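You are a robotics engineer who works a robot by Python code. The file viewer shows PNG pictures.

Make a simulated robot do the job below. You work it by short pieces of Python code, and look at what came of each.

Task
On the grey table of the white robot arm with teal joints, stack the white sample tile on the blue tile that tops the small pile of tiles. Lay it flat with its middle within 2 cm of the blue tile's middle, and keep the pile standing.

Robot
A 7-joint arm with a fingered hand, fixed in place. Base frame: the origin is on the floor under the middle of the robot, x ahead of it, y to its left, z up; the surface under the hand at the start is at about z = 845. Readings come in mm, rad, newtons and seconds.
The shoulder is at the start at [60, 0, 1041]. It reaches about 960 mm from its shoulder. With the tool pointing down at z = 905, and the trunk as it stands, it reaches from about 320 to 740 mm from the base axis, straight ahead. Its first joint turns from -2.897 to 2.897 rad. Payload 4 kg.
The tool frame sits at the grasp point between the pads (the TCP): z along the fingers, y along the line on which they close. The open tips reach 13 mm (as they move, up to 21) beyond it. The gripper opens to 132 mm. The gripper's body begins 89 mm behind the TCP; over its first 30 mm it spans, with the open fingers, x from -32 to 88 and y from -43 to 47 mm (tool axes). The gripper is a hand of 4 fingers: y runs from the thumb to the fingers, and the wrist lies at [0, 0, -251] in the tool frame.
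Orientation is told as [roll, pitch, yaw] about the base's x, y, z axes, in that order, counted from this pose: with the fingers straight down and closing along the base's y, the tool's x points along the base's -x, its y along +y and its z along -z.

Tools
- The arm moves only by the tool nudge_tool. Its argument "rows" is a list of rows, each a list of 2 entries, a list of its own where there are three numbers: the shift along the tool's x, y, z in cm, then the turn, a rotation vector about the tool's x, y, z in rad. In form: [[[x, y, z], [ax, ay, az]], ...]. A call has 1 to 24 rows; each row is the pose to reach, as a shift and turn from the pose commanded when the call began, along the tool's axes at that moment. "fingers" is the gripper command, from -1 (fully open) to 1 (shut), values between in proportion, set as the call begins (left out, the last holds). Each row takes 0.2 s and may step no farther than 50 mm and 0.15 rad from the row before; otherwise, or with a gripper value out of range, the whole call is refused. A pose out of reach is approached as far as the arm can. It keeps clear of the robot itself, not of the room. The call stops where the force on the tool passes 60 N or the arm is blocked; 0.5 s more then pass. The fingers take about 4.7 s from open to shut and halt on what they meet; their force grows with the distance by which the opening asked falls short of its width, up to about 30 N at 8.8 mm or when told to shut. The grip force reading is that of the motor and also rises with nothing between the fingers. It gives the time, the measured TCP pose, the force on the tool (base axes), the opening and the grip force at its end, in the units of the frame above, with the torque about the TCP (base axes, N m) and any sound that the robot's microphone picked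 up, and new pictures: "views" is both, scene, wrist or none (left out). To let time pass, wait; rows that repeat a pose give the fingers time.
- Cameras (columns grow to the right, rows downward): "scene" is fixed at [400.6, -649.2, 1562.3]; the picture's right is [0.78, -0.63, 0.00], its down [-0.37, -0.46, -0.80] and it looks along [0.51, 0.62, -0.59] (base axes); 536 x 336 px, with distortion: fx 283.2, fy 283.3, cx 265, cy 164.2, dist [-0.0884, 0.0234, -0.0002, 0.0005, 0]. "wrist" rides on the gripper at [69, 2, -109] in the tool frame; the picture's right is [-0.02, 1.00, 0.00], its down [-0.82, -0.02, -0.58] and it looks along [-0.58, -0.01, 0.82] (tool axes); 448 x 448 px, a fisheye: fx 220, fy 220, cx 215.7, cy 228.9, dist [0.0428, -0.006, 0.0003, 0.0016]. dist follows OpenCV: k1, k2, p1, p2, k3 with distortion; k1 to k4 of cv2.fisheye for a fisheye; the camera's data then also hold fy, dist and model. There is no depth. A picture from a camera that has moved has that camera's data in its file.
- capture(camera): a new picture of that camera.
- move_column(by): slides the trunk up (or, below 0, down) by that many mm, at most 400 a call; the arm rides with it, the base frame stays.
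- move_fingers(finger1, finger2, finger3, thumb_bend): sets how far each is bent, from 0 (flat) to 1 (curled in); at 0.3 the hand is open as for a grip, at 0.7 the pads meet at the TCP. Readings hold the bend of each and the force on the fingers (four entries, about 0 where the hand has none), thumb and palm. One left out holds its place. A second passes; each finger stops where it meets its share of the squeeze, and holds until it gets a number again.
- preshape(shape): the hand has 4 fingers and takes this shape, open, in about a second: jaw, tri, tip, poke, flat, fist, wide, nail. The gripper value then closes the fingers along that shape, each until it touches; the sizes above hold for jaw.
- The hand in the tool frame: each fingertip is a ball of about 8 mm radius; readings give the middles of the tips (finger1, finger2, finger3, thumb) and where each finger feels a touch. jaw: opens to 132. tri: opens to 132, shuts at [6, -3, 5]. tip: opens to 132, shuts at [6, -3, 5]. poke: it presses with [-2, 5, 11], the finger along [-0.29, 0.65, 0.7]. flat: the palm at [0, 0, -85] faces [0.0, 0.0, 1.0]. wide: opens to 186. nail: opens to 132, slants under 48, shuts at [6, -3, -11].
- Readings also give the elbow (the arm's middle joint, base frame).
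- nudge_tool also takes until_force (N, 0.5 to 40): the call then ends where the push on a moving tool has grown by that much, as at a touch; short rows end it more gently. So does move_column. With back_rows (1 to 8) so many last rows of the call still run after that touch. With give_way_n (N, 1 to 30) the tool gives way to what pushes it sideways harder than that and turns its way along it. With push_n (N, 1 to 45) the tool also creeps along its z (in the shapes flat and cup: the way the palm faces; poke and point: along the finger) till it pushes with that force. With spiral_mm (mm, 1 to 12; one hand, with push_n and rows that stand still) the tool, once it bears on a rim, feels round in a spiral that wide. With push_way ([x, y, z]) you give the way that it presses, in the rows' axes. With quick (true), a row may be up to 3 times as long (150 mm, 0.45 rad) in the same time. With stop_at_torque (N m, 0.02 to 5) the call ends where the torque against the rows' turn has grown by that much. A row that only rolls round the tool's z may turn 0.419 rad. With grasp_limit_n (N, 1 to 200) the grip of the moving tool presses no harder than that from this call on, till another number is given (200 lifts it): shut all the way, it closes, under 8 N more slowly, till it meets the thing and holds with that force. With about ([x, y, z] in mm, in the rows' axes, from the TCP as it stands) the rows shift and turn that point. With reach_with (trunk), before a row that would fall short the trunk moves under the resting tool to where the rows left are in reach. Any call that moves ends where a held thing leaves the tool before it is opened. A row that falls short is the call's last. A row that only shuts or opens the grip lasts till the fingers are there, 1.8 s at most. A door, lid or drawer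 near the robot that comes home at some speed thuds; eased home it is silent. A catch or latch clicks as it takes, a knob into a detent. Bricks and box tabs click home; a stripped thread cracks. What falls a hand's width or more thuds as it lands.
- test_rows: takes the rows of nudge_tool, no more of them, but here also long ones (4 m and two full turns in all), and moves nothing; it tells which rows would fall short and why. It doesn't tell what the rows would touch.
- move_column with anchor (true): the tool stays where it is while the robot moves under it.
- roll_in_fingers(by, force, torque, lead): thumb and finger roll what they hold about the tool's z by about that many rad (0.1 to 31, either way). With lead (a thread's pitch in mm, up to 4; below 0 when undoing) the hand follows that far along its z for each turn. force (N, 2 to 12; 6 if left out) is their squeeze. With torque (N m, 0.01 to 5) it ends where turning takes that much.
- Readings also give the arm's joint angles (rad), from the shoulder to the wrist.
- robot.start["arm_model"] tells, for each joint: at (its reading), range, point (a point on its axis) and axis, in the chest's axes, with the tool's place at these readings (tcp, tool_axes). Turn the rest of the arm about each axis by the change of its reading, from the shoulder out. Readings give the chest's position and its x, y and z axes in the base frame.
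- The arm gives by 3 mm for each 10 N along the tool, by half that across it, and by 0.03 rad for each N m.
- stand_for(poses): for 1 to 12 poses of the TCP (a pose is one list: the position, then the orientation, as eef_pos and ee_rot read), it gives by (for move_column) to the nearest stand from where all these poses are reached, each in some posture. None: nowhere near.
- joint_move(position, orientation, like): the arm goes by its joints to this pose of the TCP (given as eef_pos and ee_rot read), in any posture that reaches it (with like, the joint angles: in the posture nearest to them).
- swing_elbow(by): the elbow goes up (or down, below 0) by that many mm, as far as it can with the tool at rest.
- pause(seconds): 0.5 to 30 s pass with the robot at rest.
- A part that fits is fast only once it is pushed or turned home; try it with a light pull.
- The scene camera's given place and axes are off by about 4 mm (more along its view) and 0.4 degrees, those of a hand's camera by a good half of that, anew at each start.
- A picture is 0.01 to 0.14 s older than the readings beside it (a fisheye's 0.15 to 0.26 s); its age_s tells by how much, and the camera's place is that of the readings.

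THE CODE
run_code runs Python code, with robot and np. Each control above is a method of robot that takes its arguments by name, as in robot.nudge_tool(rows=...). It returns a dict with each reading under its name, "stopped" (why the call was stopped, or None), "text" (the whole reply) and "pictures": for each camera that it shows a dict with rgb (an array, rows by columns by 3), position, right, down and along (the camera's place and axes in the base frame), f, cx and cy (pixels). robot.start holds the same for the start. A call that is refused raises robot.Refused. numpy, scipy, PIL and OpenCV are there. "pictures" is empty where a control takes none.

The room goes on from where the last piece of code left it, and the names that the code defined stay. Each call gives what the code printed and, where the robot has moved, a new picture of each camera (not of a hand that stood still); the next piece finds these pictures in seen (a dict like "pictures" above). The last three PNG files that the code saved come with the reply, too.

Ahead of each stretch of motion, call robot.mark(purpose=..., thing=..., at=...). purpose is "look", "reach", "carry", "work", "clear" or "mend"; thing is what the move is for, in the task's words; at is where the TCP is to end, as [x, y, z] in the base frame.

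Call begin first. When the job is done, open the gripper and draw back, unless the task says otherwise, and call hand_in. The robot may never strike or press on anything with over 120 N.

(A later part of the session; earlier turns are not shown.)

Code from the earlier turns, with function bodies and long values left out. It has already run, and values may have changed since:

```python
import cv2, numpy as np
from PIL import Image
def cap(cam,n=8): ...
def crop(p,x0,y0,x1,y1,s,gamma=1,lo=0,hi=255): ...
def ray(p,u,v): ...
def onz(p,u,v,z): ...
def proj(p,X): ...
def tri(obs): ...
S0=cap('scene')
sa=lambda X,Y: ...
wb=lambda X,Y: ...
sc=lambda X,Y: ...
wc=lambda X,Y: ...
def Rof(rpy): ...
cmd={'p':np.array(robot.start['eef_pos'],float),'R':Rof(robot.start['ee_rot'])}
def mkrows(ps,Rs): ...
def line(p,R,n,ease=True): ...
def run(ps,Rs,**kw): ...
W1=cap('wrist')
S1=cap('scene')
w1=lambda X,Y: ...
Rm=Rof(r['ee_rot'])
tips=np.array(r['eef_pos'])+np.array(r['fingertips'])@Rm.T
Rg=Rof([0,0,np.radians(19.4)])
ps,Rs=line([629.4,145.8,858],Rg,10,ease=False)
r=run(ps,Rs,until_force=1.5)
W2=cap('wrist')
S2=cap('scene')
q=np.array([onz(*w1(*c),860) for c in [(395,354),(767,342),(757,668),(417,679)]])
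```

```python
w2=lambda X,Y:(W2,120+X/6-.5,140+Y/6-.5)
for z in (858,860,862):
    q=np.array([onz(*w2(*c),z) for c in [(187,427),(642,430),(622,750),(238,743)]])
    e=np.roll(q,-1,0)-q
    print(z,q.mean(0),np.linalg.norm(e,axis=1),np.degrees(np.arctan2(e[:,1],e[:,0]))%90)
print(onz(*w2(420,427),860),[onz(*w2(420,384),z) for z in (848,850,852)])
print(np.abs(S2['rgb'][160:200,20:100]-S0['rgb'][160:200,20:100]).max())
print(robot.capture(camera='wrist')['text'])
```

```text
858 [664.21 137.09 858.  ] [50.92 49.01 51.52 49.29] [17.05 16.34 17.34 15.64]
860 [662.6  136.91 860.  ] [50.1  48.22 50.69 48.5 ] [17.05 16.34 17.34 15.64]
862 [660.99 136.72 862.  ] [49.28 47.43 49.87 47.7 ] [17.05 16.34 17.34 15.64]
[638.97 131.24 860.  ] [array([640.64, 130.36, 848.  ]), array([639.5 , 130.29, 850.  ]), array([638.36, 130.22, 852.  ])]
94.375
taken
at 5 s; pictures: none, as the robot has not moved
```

```python
cmd['p']=np.array([629.4,145.8,872.]); cmd['R']=Rg
Rg2=Rof([0,0,np.radians(16.8)])
robot.mark(purpose="mend",thing="white sample tile",at=[663,137,879])
a=cmd['p'].copy(); b=np.array([663.,136.6,0])
ss=[0,.12,.45,.8,1]; zs=[879,885,886,884,879.5]
ps=[np.r_[(a+(b-a)*s)[:2],z] for s,z in zip(ss,zs)]
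Rs=[Rof([0,0,np.radians(19.4-2.6*s)]) for s in ss]
r=run(ps,Rs)
W3=cap('wrist',4);S3=cap('scene')
Image.fromarray(crop(W3,120,140,320,300,6,0.7)).save('b.png')
Image.fromarray(np.vstack([crop(S0,15,155,110,205,10,0.6),crop(S3,15,155,110,205,10,0.6)])).save('a.png')
```

```text
time_s: 6.8
eef_pos: [662.5, 136.7, 879.0]
ee_rot: [-0.002, 0.001, 0.297]
contact_force: [0.0, 0.7, -0.2]
ft_torque: [0.02, 0.0, -0.01]
gripper_width: 70.2
grasp_force: 0.1
shape: jaw
bend: [0.49, 0.49, 0.49, 0.49]
finger forces: [0.0, 0.0, 0.1, 0.0, 0.1, 0.0]
fingertips: [[17.9, 42.6, 5.1], [-18.3, 42.5, 5.6], [-18.0, -43.4, 6.5], [17.9, -43.0, 6.1]]
joint angles: [-0.202, 0.873, 0.04, 1.178, -0.037, 1.093, -1.623]
elbow: [360.9, 62.6, 1248.4]
joints allow a turn about the tool's z of: [5.236, -1.745]
trunk travel left (down, up): [-486.0, 104.0]
chest position: [-0.9, 0.7, 1041.6]
chest axes: [[1.0, -0.0003, -0.0002], [0.0003, 1.0, -0.0001], [0.0002, 0.0001, 1.0]]
at 7 s; pictures: scene, wrist, b.png, a.png
```

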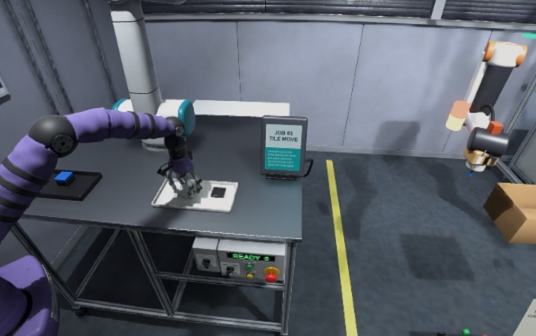

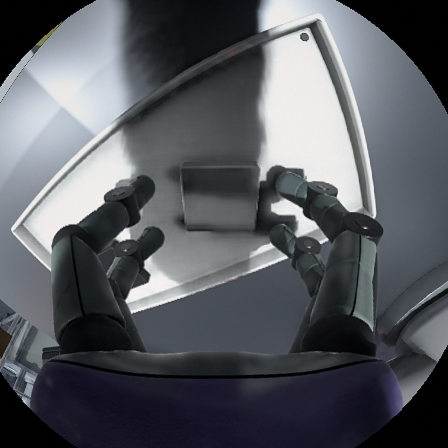

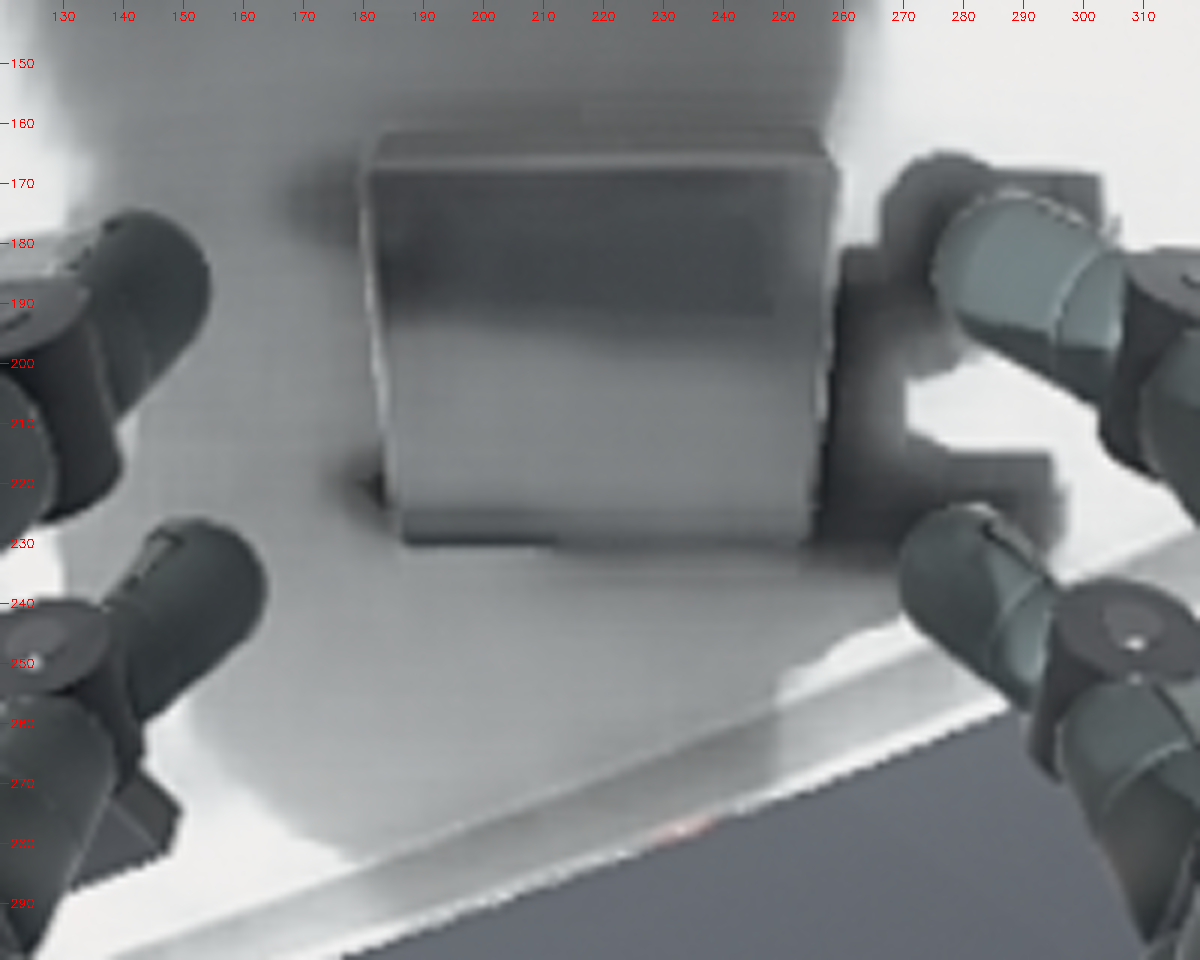

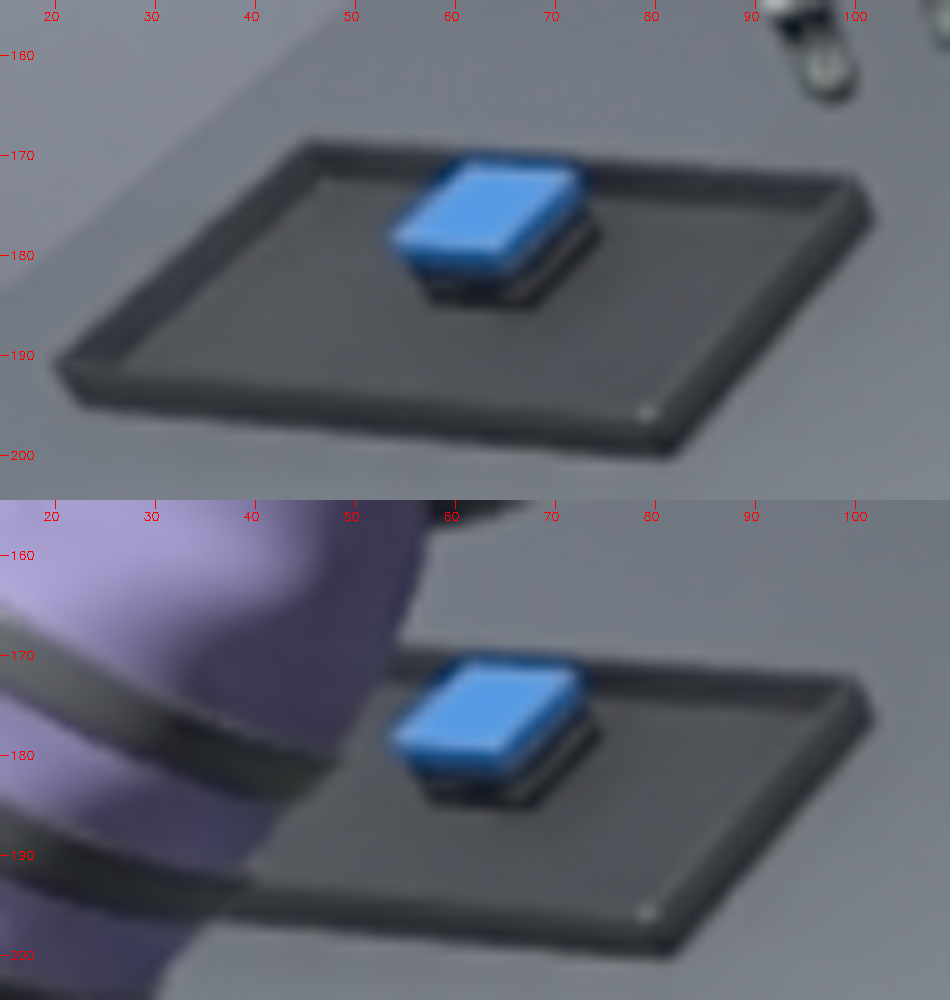

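```python
w3=lambda X,Y:(W3,120+X/6-.5,140+Y/6-.5)
q=np.array([onz(*w3(*c),860) for c in [(358,164),(842,157),(812,541),(392,548)]])
e=np.roll(q,-1,0)-q
print(q.mean(0),np.linalg.norm(e,axis=1),np.degrees(np.arctan2(e[:,1],e[:,0]))%90)
c=q.mean(0)
assert np.linalg.norm(c[:2]-[663,137])<4
robot.mark(purpose="reach",thing="white sample tile",at=[float(c[0]),float(c[1]),863])
Rg2=Rof([0,0,np.radians(17.2)])
ps,Rs=line([c[0],c[1],860],Rg2,10,ease=False)
r=run(ps,Rs,until_force=1.5)
```

```text
[662.17 138.19 860.  ] [49.66 48.35 50.92 48.51] [16.62 17.04 16.79 15.54]
time_s: 9.4
eef_pos: [662.3, 137.4, 863.7]
ee_rot: [-0.002, -0.001, 0.297]
contact_force: [-0.1, -0.5, -0.2]
ft_torque: [0.02, 0.03, 0.0]
gripper_width: 70.6
grasp_force: 0.1
shape: jaw
bend: [0.49, 0.49, 0.48, 0.49]
finger forces: [0.2, 0.1, 0.0, 0.1, 0.0, 0.1]
fingertips: [[17.9, 42.6, 5.1], [-18.3, 42.5, 5.6], [-18.0, -43.4, 6.5], [17.9, -43.0, 6.1]]
joint angles: [-0.202, 0.892, 0.042, 1.189, -0.038, 1.061, -1.62]
elbow: [365.0, 60.6, 1245.7]
joints allow a turn about the tool's z of: [5.236, -1.745]
trunk travel left (down, up): [-486.0, 104.0]
chest position: [-0.8, 0.7, 1041.6]
chest axes: [[1.0, 0.0002, -0.0003], [-0.0002, 1.0, -0.0001], [0.0003, 0.0001, 1.0]]
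stopped in row 10: the force on the tool changed by as much as was asked; the commanded pose now lies on the row's line, as far along as the tool got
at 9 s; pictures: scene, wrist
```

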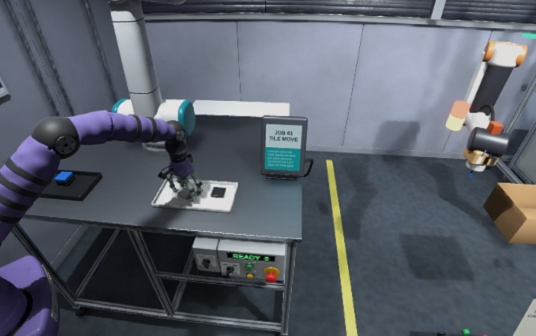

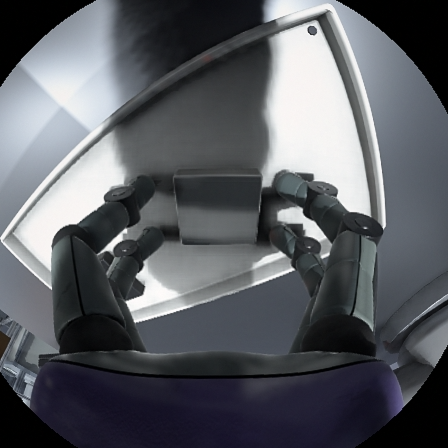

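```python
robot.mark(purpose="reach",thing="white sample tile",at=[662.3,137.4,863.7])
r=robot.nudge_tool(rows=[[[0,0,0],[0,0,0]]],fingers=1,grasp_limit_n=12)
print(r['text'])
```

```text
time_s: 11.9
eef_pos: [662.0, 138.0, 864.2]
ee_rot: [-0.002, -0.001, 0.297]
contact_force: [-0.6, 1.2, -0.4]
mean force: [0.03, -0.18, 0.47]
ft_torque: [0.03, -0.02, 0.0]
gripper_width: 44.1
grasp_force: 11.6
shape: jaw
bend: [0.56, 0.56, 0.57, 0.57]
finger forces: [11.2, 11.0, 10.0, 0.0, 12.2, 0.0]
fingertips: [[18.8, 30.8, 5.3], [-18.3, 31.0, 5.3], [-18.0, -30.6, 5.1], [18.2, -29.1, 5.5]]
touch: [[19.7, 25.2, 5.2], [-18.4, 24.6, 4.8], [-19.2, -24.8, 4.2], [18.1, -24.5, 5.6]]
joint angles: [-0.202, 0.89, 0.042, 1.194, -0.038, 1.059, -1.62]
elbow: [361.5, 64.4, 1245.0]
joints allow a turn about the tool's z of: [5.236, -1.745]
trunk travel left (down, up): [-486.0, 104.0]
chest position: [-0.9, 0.7, 1041.6]
chest axes: [[1.0, -0.0001, -0.0002], [0.0001, 1.0, -0.0001], [0.0002, 0.0001, 1.0]]
at 12 s; pictures: scene, wrist
```

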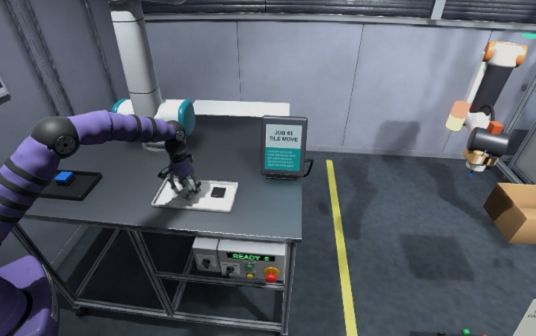

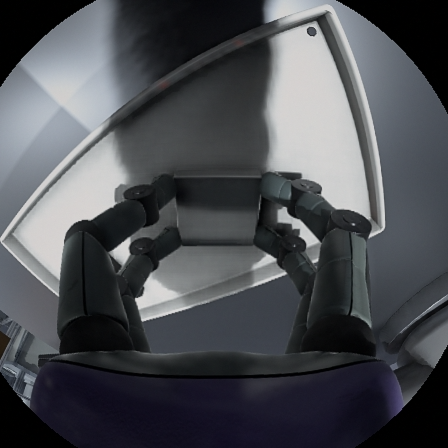

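```python
Wg=seen['wrist']
cmd['p']=np.array([662.1,138.0,864.0]); cmd['R']=Rg2
robot.mark(purpose="carry",thing="white sample tile",at=[305,521.5,955])
n=22
sm=lambda t:(lambda u:u*u*(3-2*u))(np.clip(t,0,1))
ps=[];Rs=[]
a=cmd['p'].copy();b=np.array([305,521.5,955.])
for i in range(1,n+1):
    s=sm((i-3)/(n-3))
    z=864+116*sm(i/9)-25*sm((i-14)/8)
    ps.append(np.r_[(a+(b-a)*s)[:2],z]);Rs.append(Rof([0,0,np.radians(17.2+(44-17.2)*s)]))
r=run(ps,Rs)
W4=cap('wrist');S4=cap('scene')
Image.fromarray(crop(W4,140,110,300,260,7,0.7)).save('b.png')
Image.fromarray(crop(S4,15,135,110,205,10,0.6)).save('a.png')
```

```text
time_s: 17.5
eef_pos: [305.1, 520.1, 955.3]
ee_rot: [0.0, 0.001, 0.763]
contact_force: [-0.4, -0.5, 0.1]
ft_torque: [0.02, 0.0, -0.05]
gripper_width: 44.1
grasp_force: 11.9
shape: jaw
bend: [0.56, 0.56, 0.57, 0.57]
finger forces: [11.3, 10.9, 10.0, 0.1, 12.1, 0.0]
fingertips: [[18.8, 30.8, 5.3], [-18.3, 31.0, 5.3], [-18.0, -30.6, 5.1], [18.2, -29.1, 5.5]]
touch: [[19.0, 26.1, 5.2], [-18.2, 24.7, 4.7], [-19.8, -24.6, 5.2], [17.7, -24.8, 5.5]]
joint angles: [-0.986, 0.681, 0.244, 1.318, -0.166, 1.164, -1.093]
elbow: [193.8, 221.7, 1305.2]
joints allow a turn about the tool's z of: [4.712, -2.269]
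trunk travel left (down, up): [-486.0, 104.0]
chest position: [-0.9, 0.2, 1042.6]
chest axes: [[1.0, -0.0023, 0.0002], [0.0023, 1.0, 0.0], [-0.0002, 0.0, 1.0]]
at 18 s; pictures: scene, wrist, b.png, a.png
```

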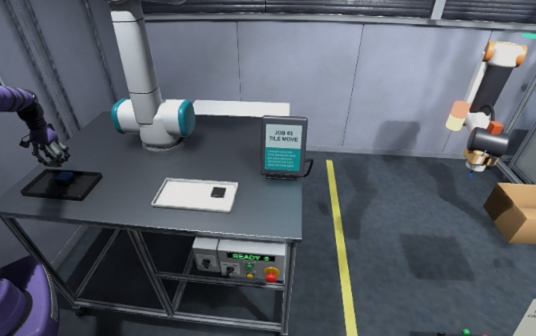

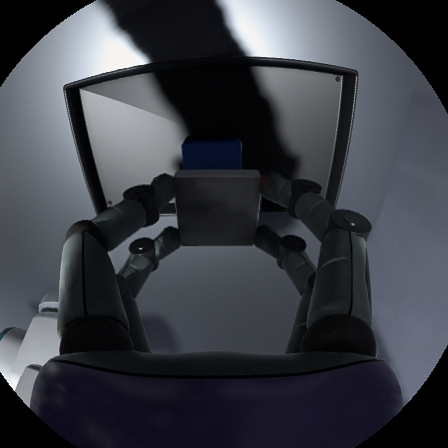

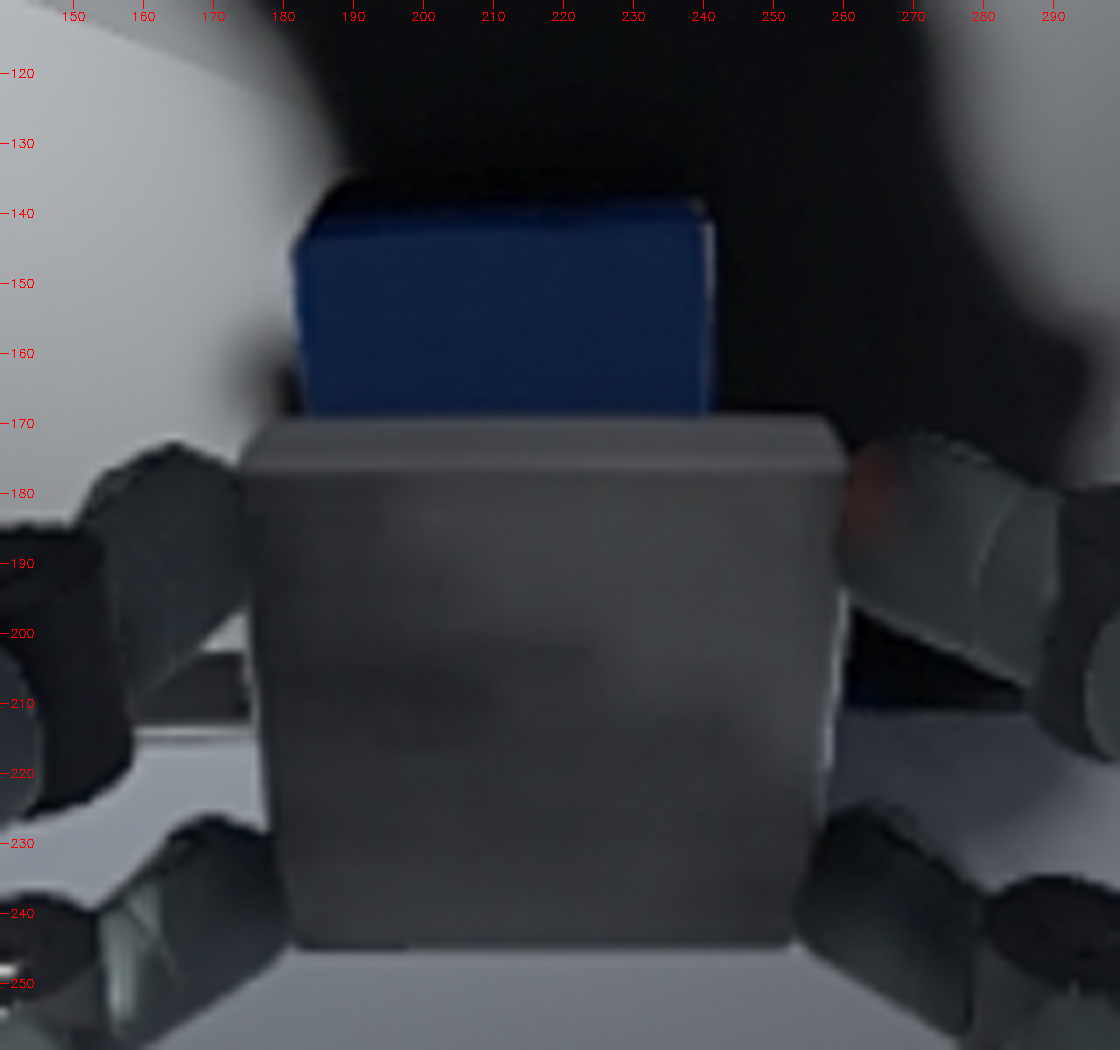

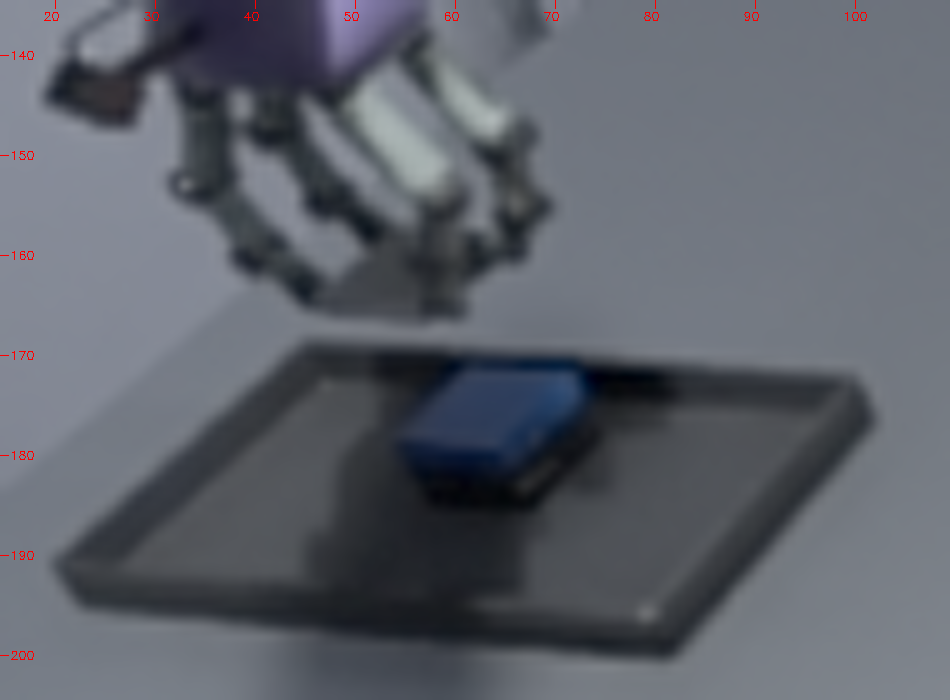

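```python
w4=lambda X,Y:(W4,140+X/7-.5,110+Y/7-.5)
print(tri([w4(290,240),wc(910,221)]),tri([w4(716,219),wc(1040,112)]))
for z in (877,880,883):
    A=onz(*w4(290,240),z);B=onz(*w4(716,219),z);e=B-A;L=np.linalg.norm(e);e/=L
    A2=onz(*w4(304,412),z)-A;B2=onz(*w4(714,412),z)-B
    cb=(A+B)/2+np.array([e[1],-e[0],0])*L/2
    print(z,L,cb,np.degrees([np.arctan2(e[1],e[0])-np.pi/2,np.arctan2(A2[1],A2[0]),np.arctan2(B2[1],B2[0])]))
q=np.array([onz(*w4(*c),955.3-4) for c in [(238,470),(850,470),(797,949),(288,949)]])
e=np.roll(q,-1,0)-q
print(q.mean(0),np.linalg.norm(e,axis=1),np.degrees(np.arctan2(e[:,1],e[:,0]))%90)
```

```text
(array([305.41, 481.32, 886.3 ]), [0.6, 0.6]) (array([270.85, 516.74, 884.8 ]), [0.7, 0.7])
877 51.918978859432364 [307.59 518.09 877.  ] [44.85 43.09 44.32]
880 51.089602200335946 [306.75 517.39 880.  ] [44.85 43.09 44.32]
883 50.260225541239606 [305.92 516.69 883.  ] [44.85 43.09 44.32]
[305.92 521.25 951.3 ] [48.44 48.76 48.9  48.7 ] [42.24 42.49 42.16 41.94]
at 18 s; pictures: none, as the robot has not moved
```

```python
Rp=Rof([0,0,np.radians(45.8)])
robot.mark(purpose="carry",thing="white sample tile",at=[305.2,516.2,908])
ps,Rs=line([305.2,516.2,908],Rp,5)
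r=run(ps,Rs)
W5=cap('wrist');S5=cap('scene')
Image.fromarray(crop(W5,140,110,300,260,7,0.6)).save('b.png')
Image.fromarray(crop(S5,15,135,110,205,10,0.6)).save('a.png')
```

```text
time_s: 19.0
eef_pos: [300.5, 516.0, 909.7]
ee_rot: [0.001, 0.003, 0.801]
contact_force: [0.1, -0.2, -0.1]
ft_torque: [0.02, -0.04, 0.05]
gripper_width: 44.1
grasp_force: 12.4
shape: jaw
bend: [0.56, 0.56, 0.57, 0.57]
finger forces: [11.2, 10.8, 10.0, 0.0, 12.1, 0.0]
fingertips: [[18.8, 30.8, 5.3], [-18.3, 31.0, 5.3], [-18.0, -30.6, 5.1], [18.2, -29.1, 5.5]]
touch: [[19.6, 26.6, 5.3], [-17.5, 25.1, 5.2], [-19.3, -25.3, 4.4], [18.1, -23.6, 4.8]]
joint angles: [-0.977, 0.717, 0.248, 1.407, -0.185, 1.045, -1.11]
elbow: [202.6, 229.3, 1297.4]
joints allow a turn about the tool's z of: [4.887, -2.443]
trunk travel left (down, up): [-486.0, 104.0]
chest position: [-1.3, 0.5, 1042.6]
chest axes: [[1.0, 0.0028, 0.0002], [-0.0028, 1.0, -0.0003], [-0.0002, 0.0003, 1.0]]
at 19 s; pictures: scene, wrist, b.png, a.png
```

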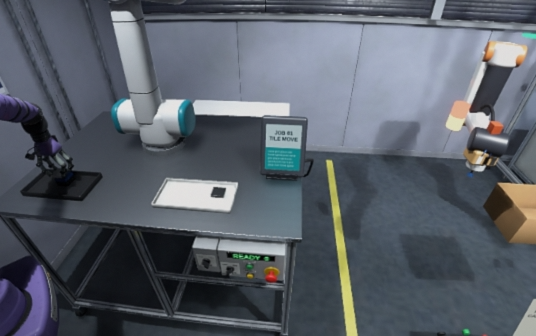

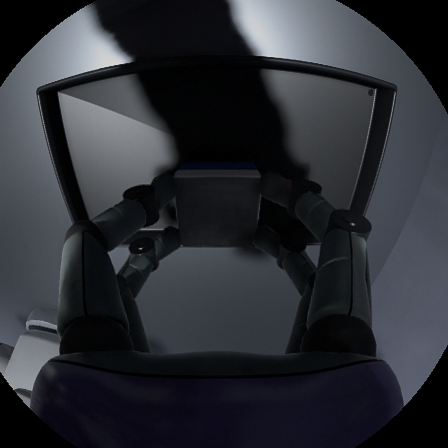

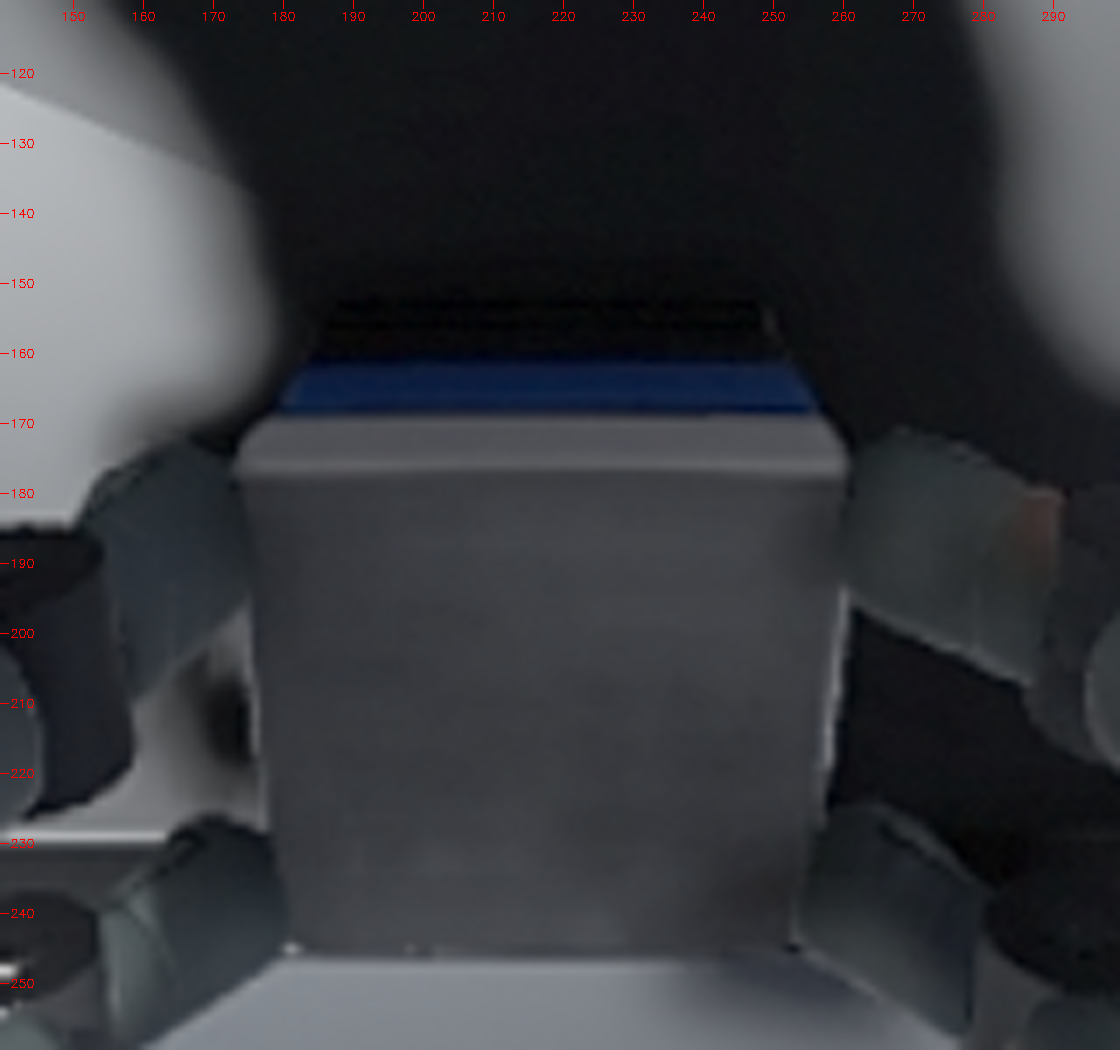

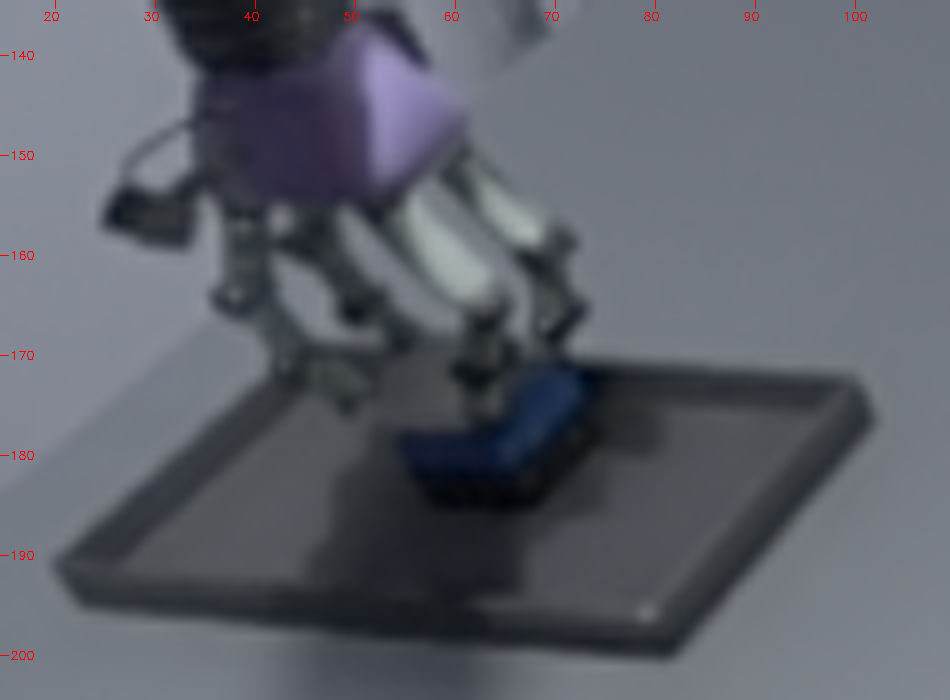

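```python
print(W4['position'],W5['position'],seen['wrist']['position'])
w5=lambda X,Y:(W5,140+X/7-.5,110+Y/7-.5)
for z in (869,871,873,875):
    A=onz(*w5(305,364),z);B=onz(*w5(792,361),z);e=B-A;L=np.linalg.norm(e);e/=L
    print(z,L,(A+B)/2+np.array([e[1],-e[0],0])*25,np.degrees(np.arctan2(e[1],e[0]))-90)
for z in (880,882,885):
    A=onz(*w5(278,410),z);B=onz(*w5(818,410),z);e=B-A;L=np.linalg.norm(e);e/=L
    print(z,L,(A+B)/2+np.array([e[1],-e[0],0])*25,np.degrees(np.arctan2(e[1],e[0]))-90)
q=np.array([onz(*w5(*c),909.7-4) for c in [(234,470),(850,468),(800,955),(288,955)]])
e=np.roll(q,-1,0)-q
print(q.mean(0),np.linalg.norm(e,axis=1),np.degrees(np.arctan2(e[:,1],e[:,0]))%90)
Image.fromarray(crop(W5,165,140,270,190,11,0.8,0,60)).save('b.png')
```

```text
[ 255.4  474.3 1064.8] [ 253.   468.6 1018.3] [ 253.   468.6 1018.3]
869 48.8677595662765 [303.19 520.11 869.  ] 44.95777476296823
871 48.21313452185213 [302.75 519.65 871.  ] 44.957774762968285
873 47.55850947742785 [302.32 519.2  873.  ] 44.957774762968256
875 46.90388443300352 [301.88 518.75 875.  ] 44.957774762968256
880 50.972942331555295 [304.23 520.74 880.  ] 44.57407383761199
882 50.235806506080905 [303.75 520.24 882.  ] 44.57407383761196
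885 49.13010276786928 [303.02 519.49 885.  ] 44.57407383761196
[301.37 517.13 905.7 ] [48.33 49.2  48.9  48.98] [44.73 45.2  44.48 44.54]
at 19 s; pictures: b.png
```

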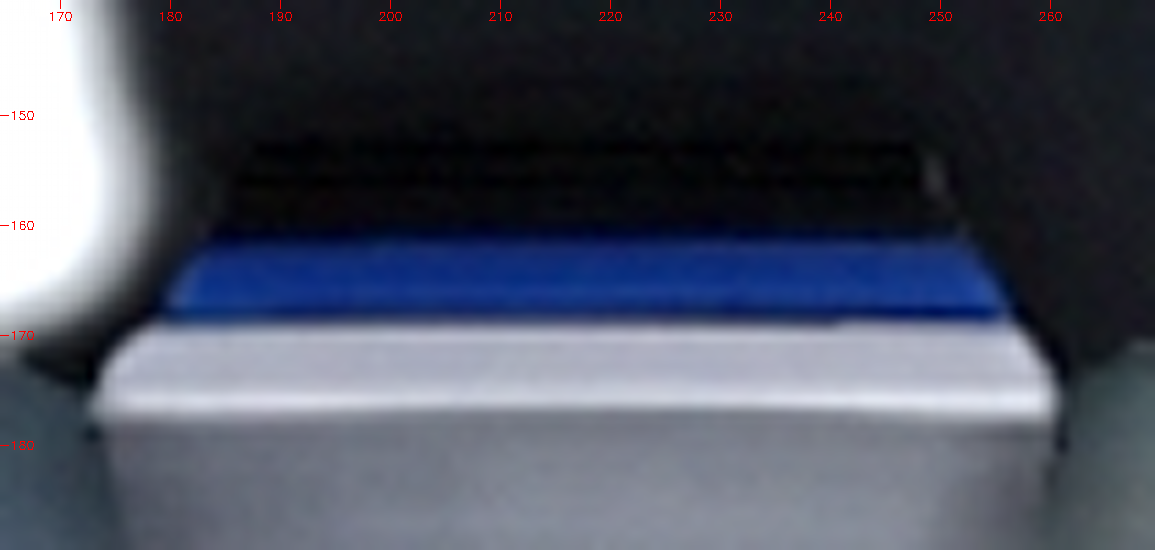

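```python
robot.mark(purpose="carry",thing="white sample tile",at=[303,518,896])
a=cmd['p'].copy()
zs=[904,900.5,898,896.5,895,893.5,892,890.5,889,887.5,886]
ps=[np.array([a[0]+1.0*min(1,(i+1)/2),a[1]+2.0*min(1,(i+1)/2),z]) for i,z in enumerate(zs)]
r=run(ps,[Rp]*len(ps),until_force=1.5)
W6=cap('wrist');S6=cap('scene')
Image.fromarray(crop(W6,140,110,300,260,7,0.6)).save('b.png')
Image.fromarray(crop(S6,15,135,110,205,10,0.6)).save('a.png')
```

```text
time_s: 20.4
eef_pos: [304.0, 517.6, 899.2]
ee_rot: [0.0, 0.002, 0.795]
contact_force: [0.2, -0.1, -0.3]
ft_torque: [0.02, -0.01, 0.0]
gripper_width: 44.1
grasp_force: 11.9
shape: jaw
bend: [0.56, 0.56, 0.57, 0.57]
finger forces: [11.2, 10.9, 10.0, 0.0, 12.1, 0.0]
fingertips: [[18.8, 30.8, 5.3], [-18.3, 31.0, 5.3], [-18.0, -30.6, 5.1], [18.2, -29.1, 5.5]]
touch: [[19.2, 25.7, 4.4], [-18.0, 24.8, 5.3], [-18.9, -24.8, 5.5], [17.7, -23.2, 5.4]]
joint angles: [-0.977, 0.733, 0.246, 1.407, -0.19, 1.028, -1.107]
elbow: [208.0, 233.0, 1291.4]
joints allow a turn about the tool's z of: [4.887, -2.269]
trunk travel left (down, up): [-486.0, 104.0]
chest position: [-0.2, 0.8, 1040.4]
chest axes: [[1.0, -0.0019, -0.0002], [0.0019, 1.0, -0.0001], [0.0002, 0.0001, 1.0]]
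stopped in row 5: the force on the tool changed by as much as was asked; the commanded pose now lies on the row's line, as far along as the tool got
at 20 s; pictures: scene, wrist, b.png, a.png
```

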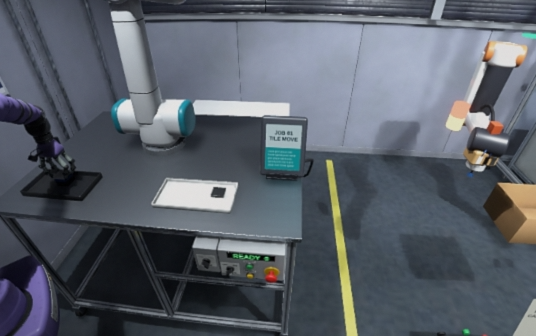

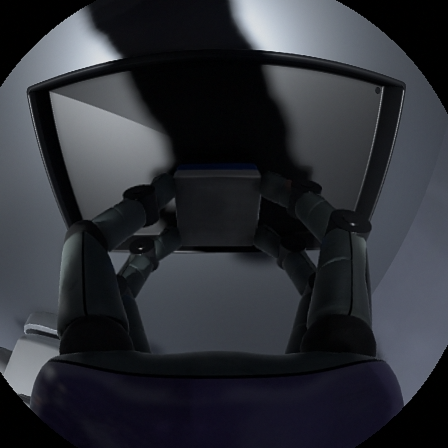

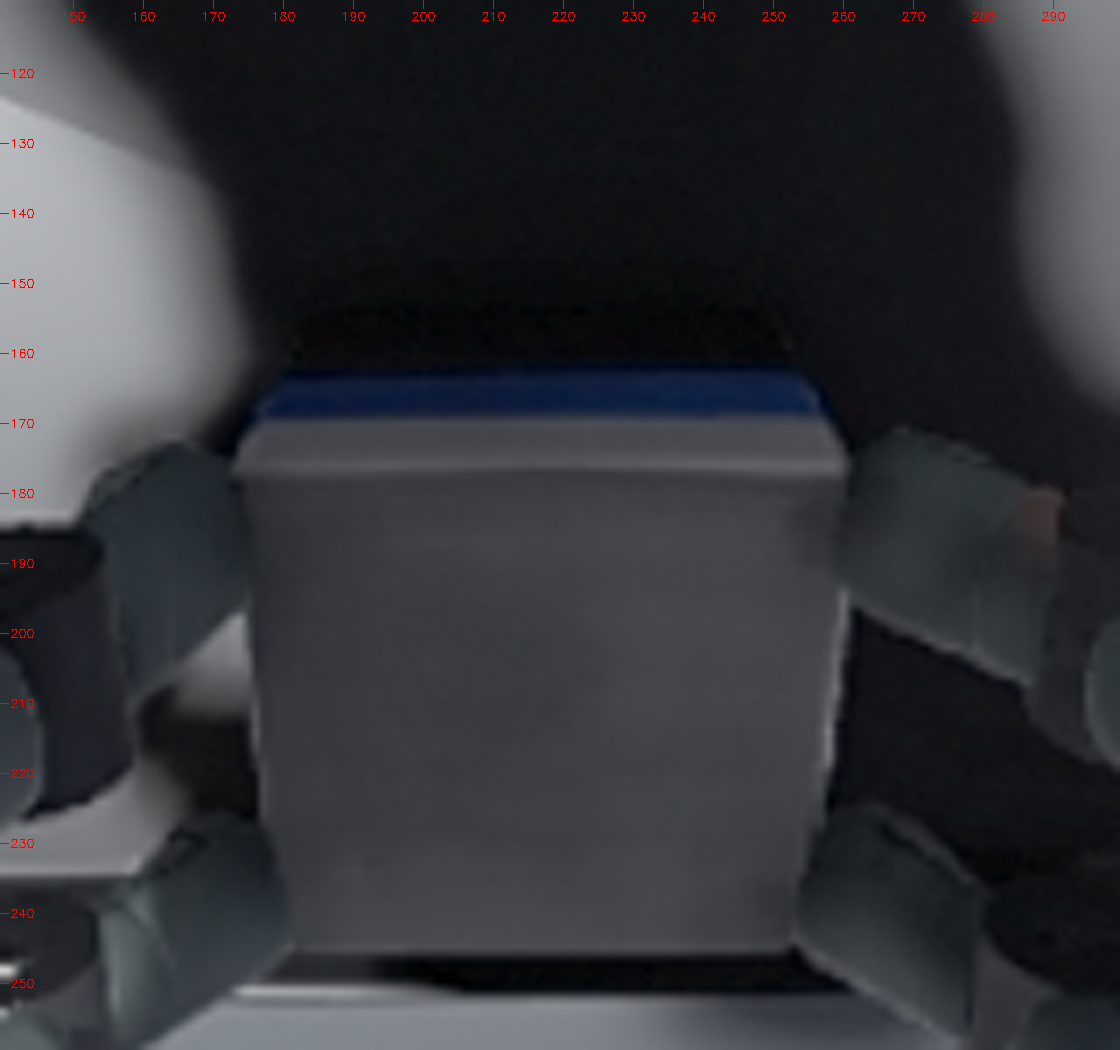

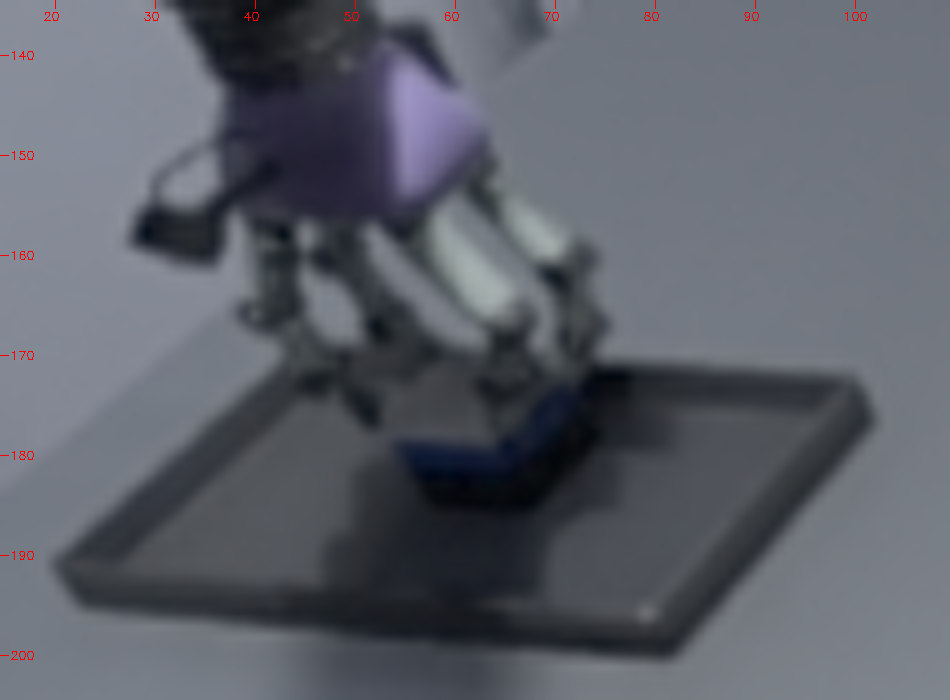

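```python
robot.mark(purpose="clear",thing="white sample tile",at=[304,517.6,899])
r=robot.nudge_tool(rows=[[[0,0,0],[0,0,0]]],fingers=-0.15)
print(r['text'])
```

```text
time_s: 22.1
eef_pos: [305.8, 516.8, 898.9]
ee_rot: [0.0, 0.004, 0.796]
contact_force: [0.9, 0.1, -0.2]
mean force: [0.14, -0.16, 0.05]
ft_torque: [0.0, 0.03, -0.02]
gripper_width: 75.7
grasp_force: 0.1
shape: jaw
bend: [0.47, 0.47, 0.47, 0.47]
finger forces: [0.0, 0.0, 0.1, 0.0, 0.0, 0.1]
fingertips: [[18.0, 44.7, 5.3], [-18.1, 45.4, 4.0], [-18.1, -45.9, 5.4], [17.9, -45.9, 4.9]]
joint angles: [-0.974, 0.735, 0.246, 1.405, -0.19, 1.028, -1.108]
elbow: [206.7, 233.6, 1291.9]
joints allow a turn about the tool's z of: [4.887, -2.269]
trunk travel left (down, up): [-486.0, 104.0]
chest position: [0.2, 0.7, 1040.5]
chest axes: [[1.0, 0.0018, -0.0005], [-0.0018, 1.0, -0.0001], [0.0005, 0.0001, 1.0]]
at 22 s; pictures: scene, wrist
```

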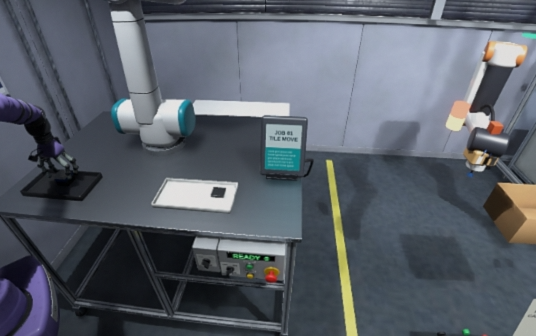

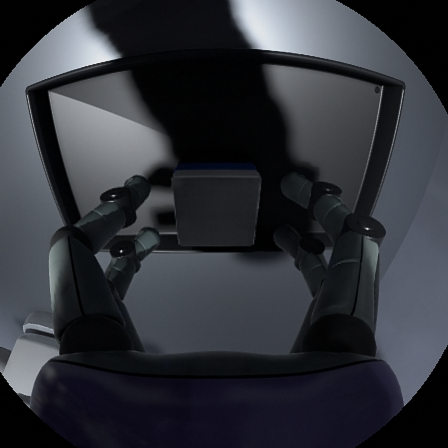

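```python
a=cmd['p'].copy(); b=np.array([290,470,1040.])
robot.mark(purpose="clear",thing="white sample tile",at=list(map(float,b)))
n=9
ps=[np.r_[(a+(b-a)*sm((i-2.5)/(n-2.5)))[:2],a[2]+(b[2]-a[2])*sm(i/n)] for i in range(1,n+1)]
r=run(ps,[cmd['R']]*n,fingers=-1)
W7=cap('wrist');S7=cap('scene')
Image.fromarray(crop(W7,180,115,290,225,9,0.6)).save('b.png')
Image.fromarray(np.vstack([crop(S0,10,150,250,220,6,0.7),crop(S7,10,150,250,220,6,0.7)])).save('a.png')
```

```text
time_s: 25.0
eef_pos: [294.1, 470.4, 1038.2]
ee_rot: [0.002, 0.004, 0.796]
contact_force: [-0.5, 0.5, -0.2]
ft_torque: [-0.02, -0.01, -0.01]
gripper_width: 131.4
grasp_force: 0.0
shape: jaw
bend: [0.3, 0.3, 0.3, 0.31]
finger forces: [0.0, 0.0, 0.0, 0.1, 0.0, 0.0]
fingertips: [[17.8, 74.0, 7.0], [-17.7, 74.6, 6.8], [-18.2, -74.0, 6.7], [19.2, -74.0, 3.8]]
joint angles: [-0.909, 0.478, 0.295, 1.412, -0.138, 1.276, -1.154]
elbow: [176.2, 165.4, 1353.2]
joints allow a turn about the tool's z of: [5.061, -2.443]
trunk travel left (down, up): [-486.0, 104.0]
chest position: [0.1, 0.7, 1040.4]
chest axes: [[1.0, 0.0007, -0.0006], [-0.0007, 1.0, -0.0001], [0.0006, 0.0001, 1.0]]
at 25 s; pictures: scene, wrist, b.png, a.png
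```

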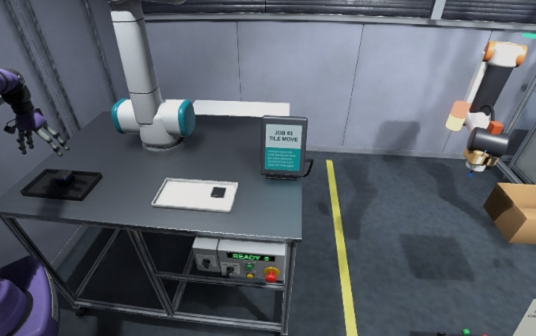

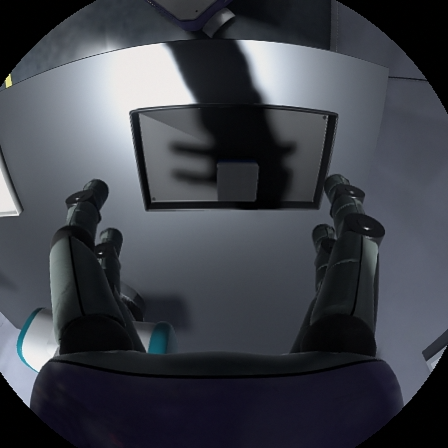

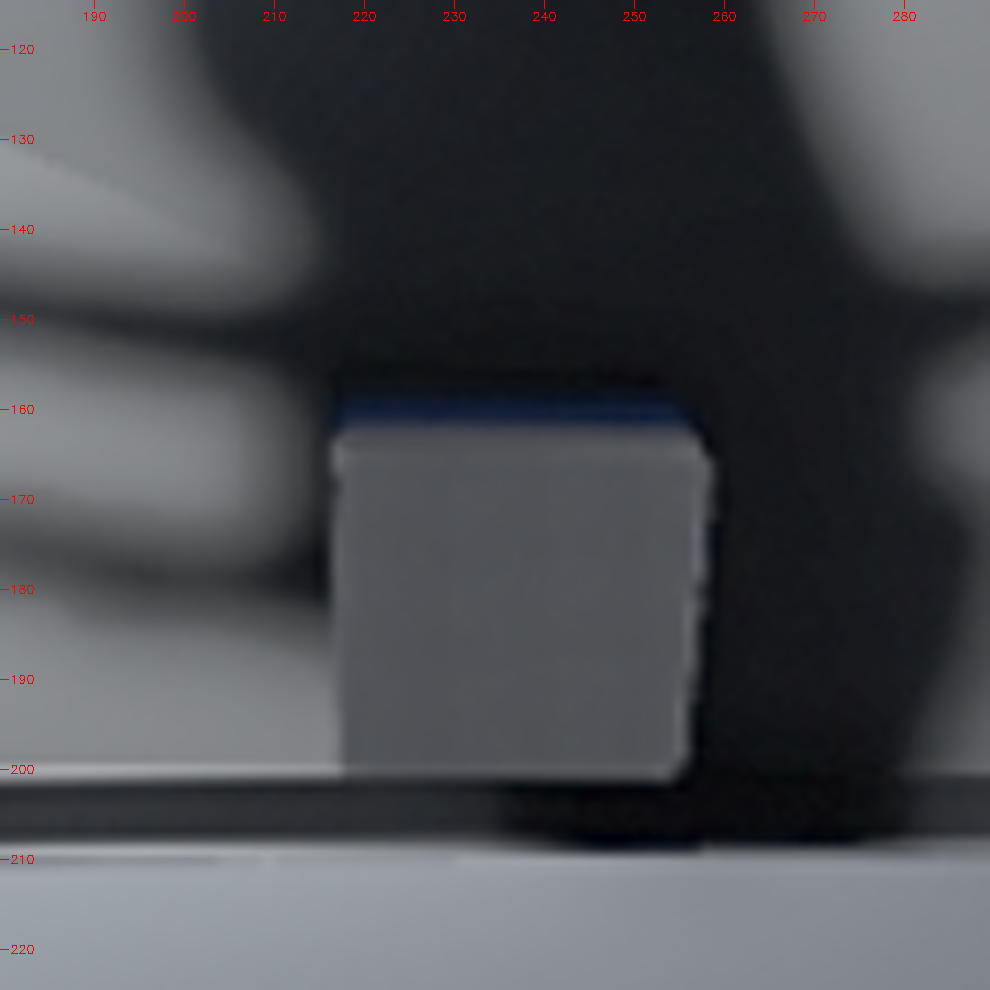

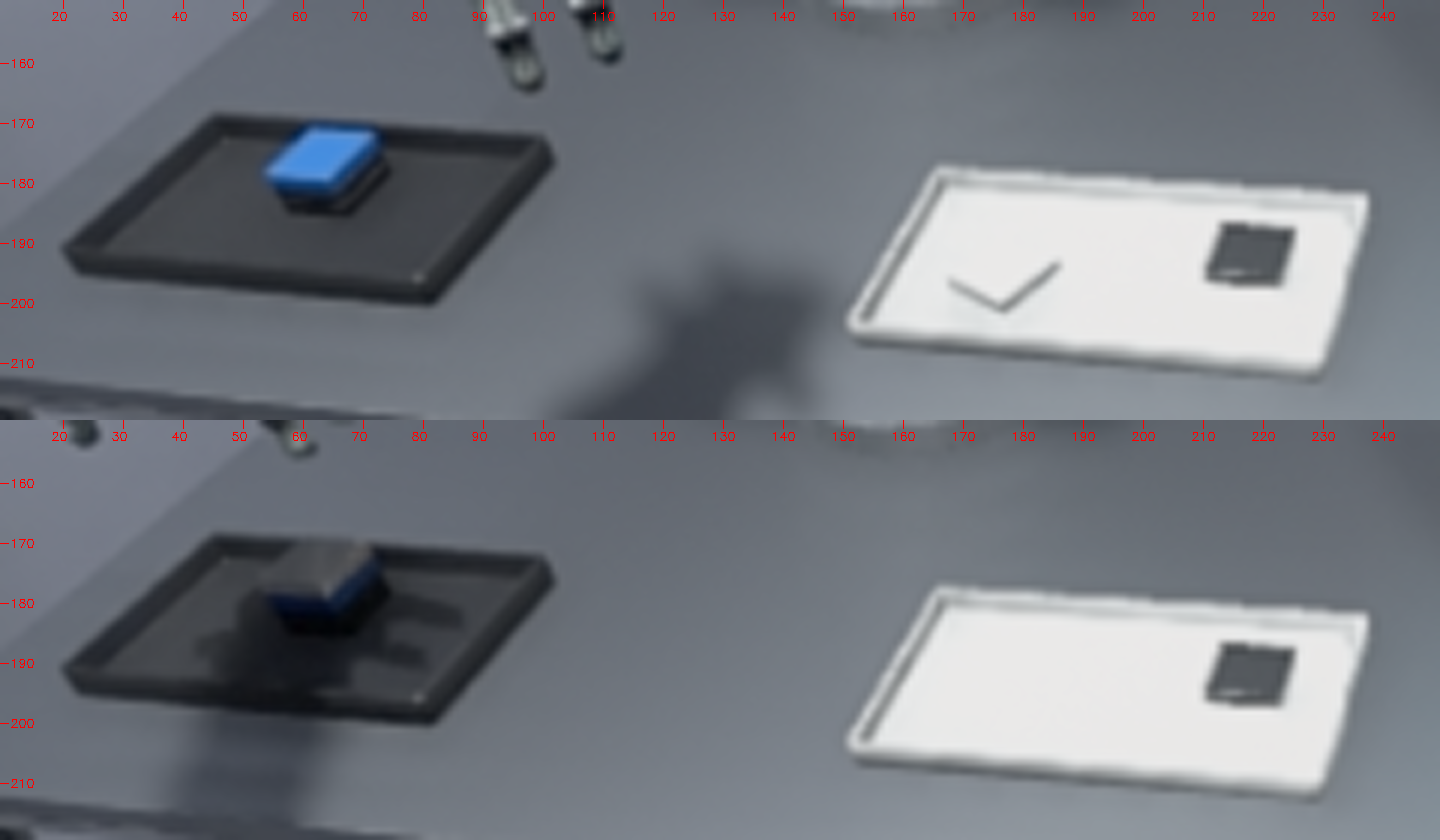

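```python
w7=lambda X,Y:(W7,180+X/9-.5,115+Y/9-.5)
q=np.array([onz(*w7(*c),895) for c in [(330,450),(714,455),(686,785),(340,780)]])
print('white',q.mean(0),np.linalg.norm(np.roll(q,-1,0)-q,axis=1))
A=onz(*w7(333,398),874);B=onz(*w7(680,398),874);e=B-A;L=np.linalg.norm(e);e/=L
print('blue',(A+B)/2+np.array([e[1],-e[0],0])*25,L)
```

```text
white [305.09 518.97 895.  ] [51.46 50.48 50.5  49.85]
blue [304.51 517.71 874.  ] 49.64236459643664
at 25 s; pictures: none, as the robot has not moved
```

Request:
hand_in()

```text
Handed in.
```

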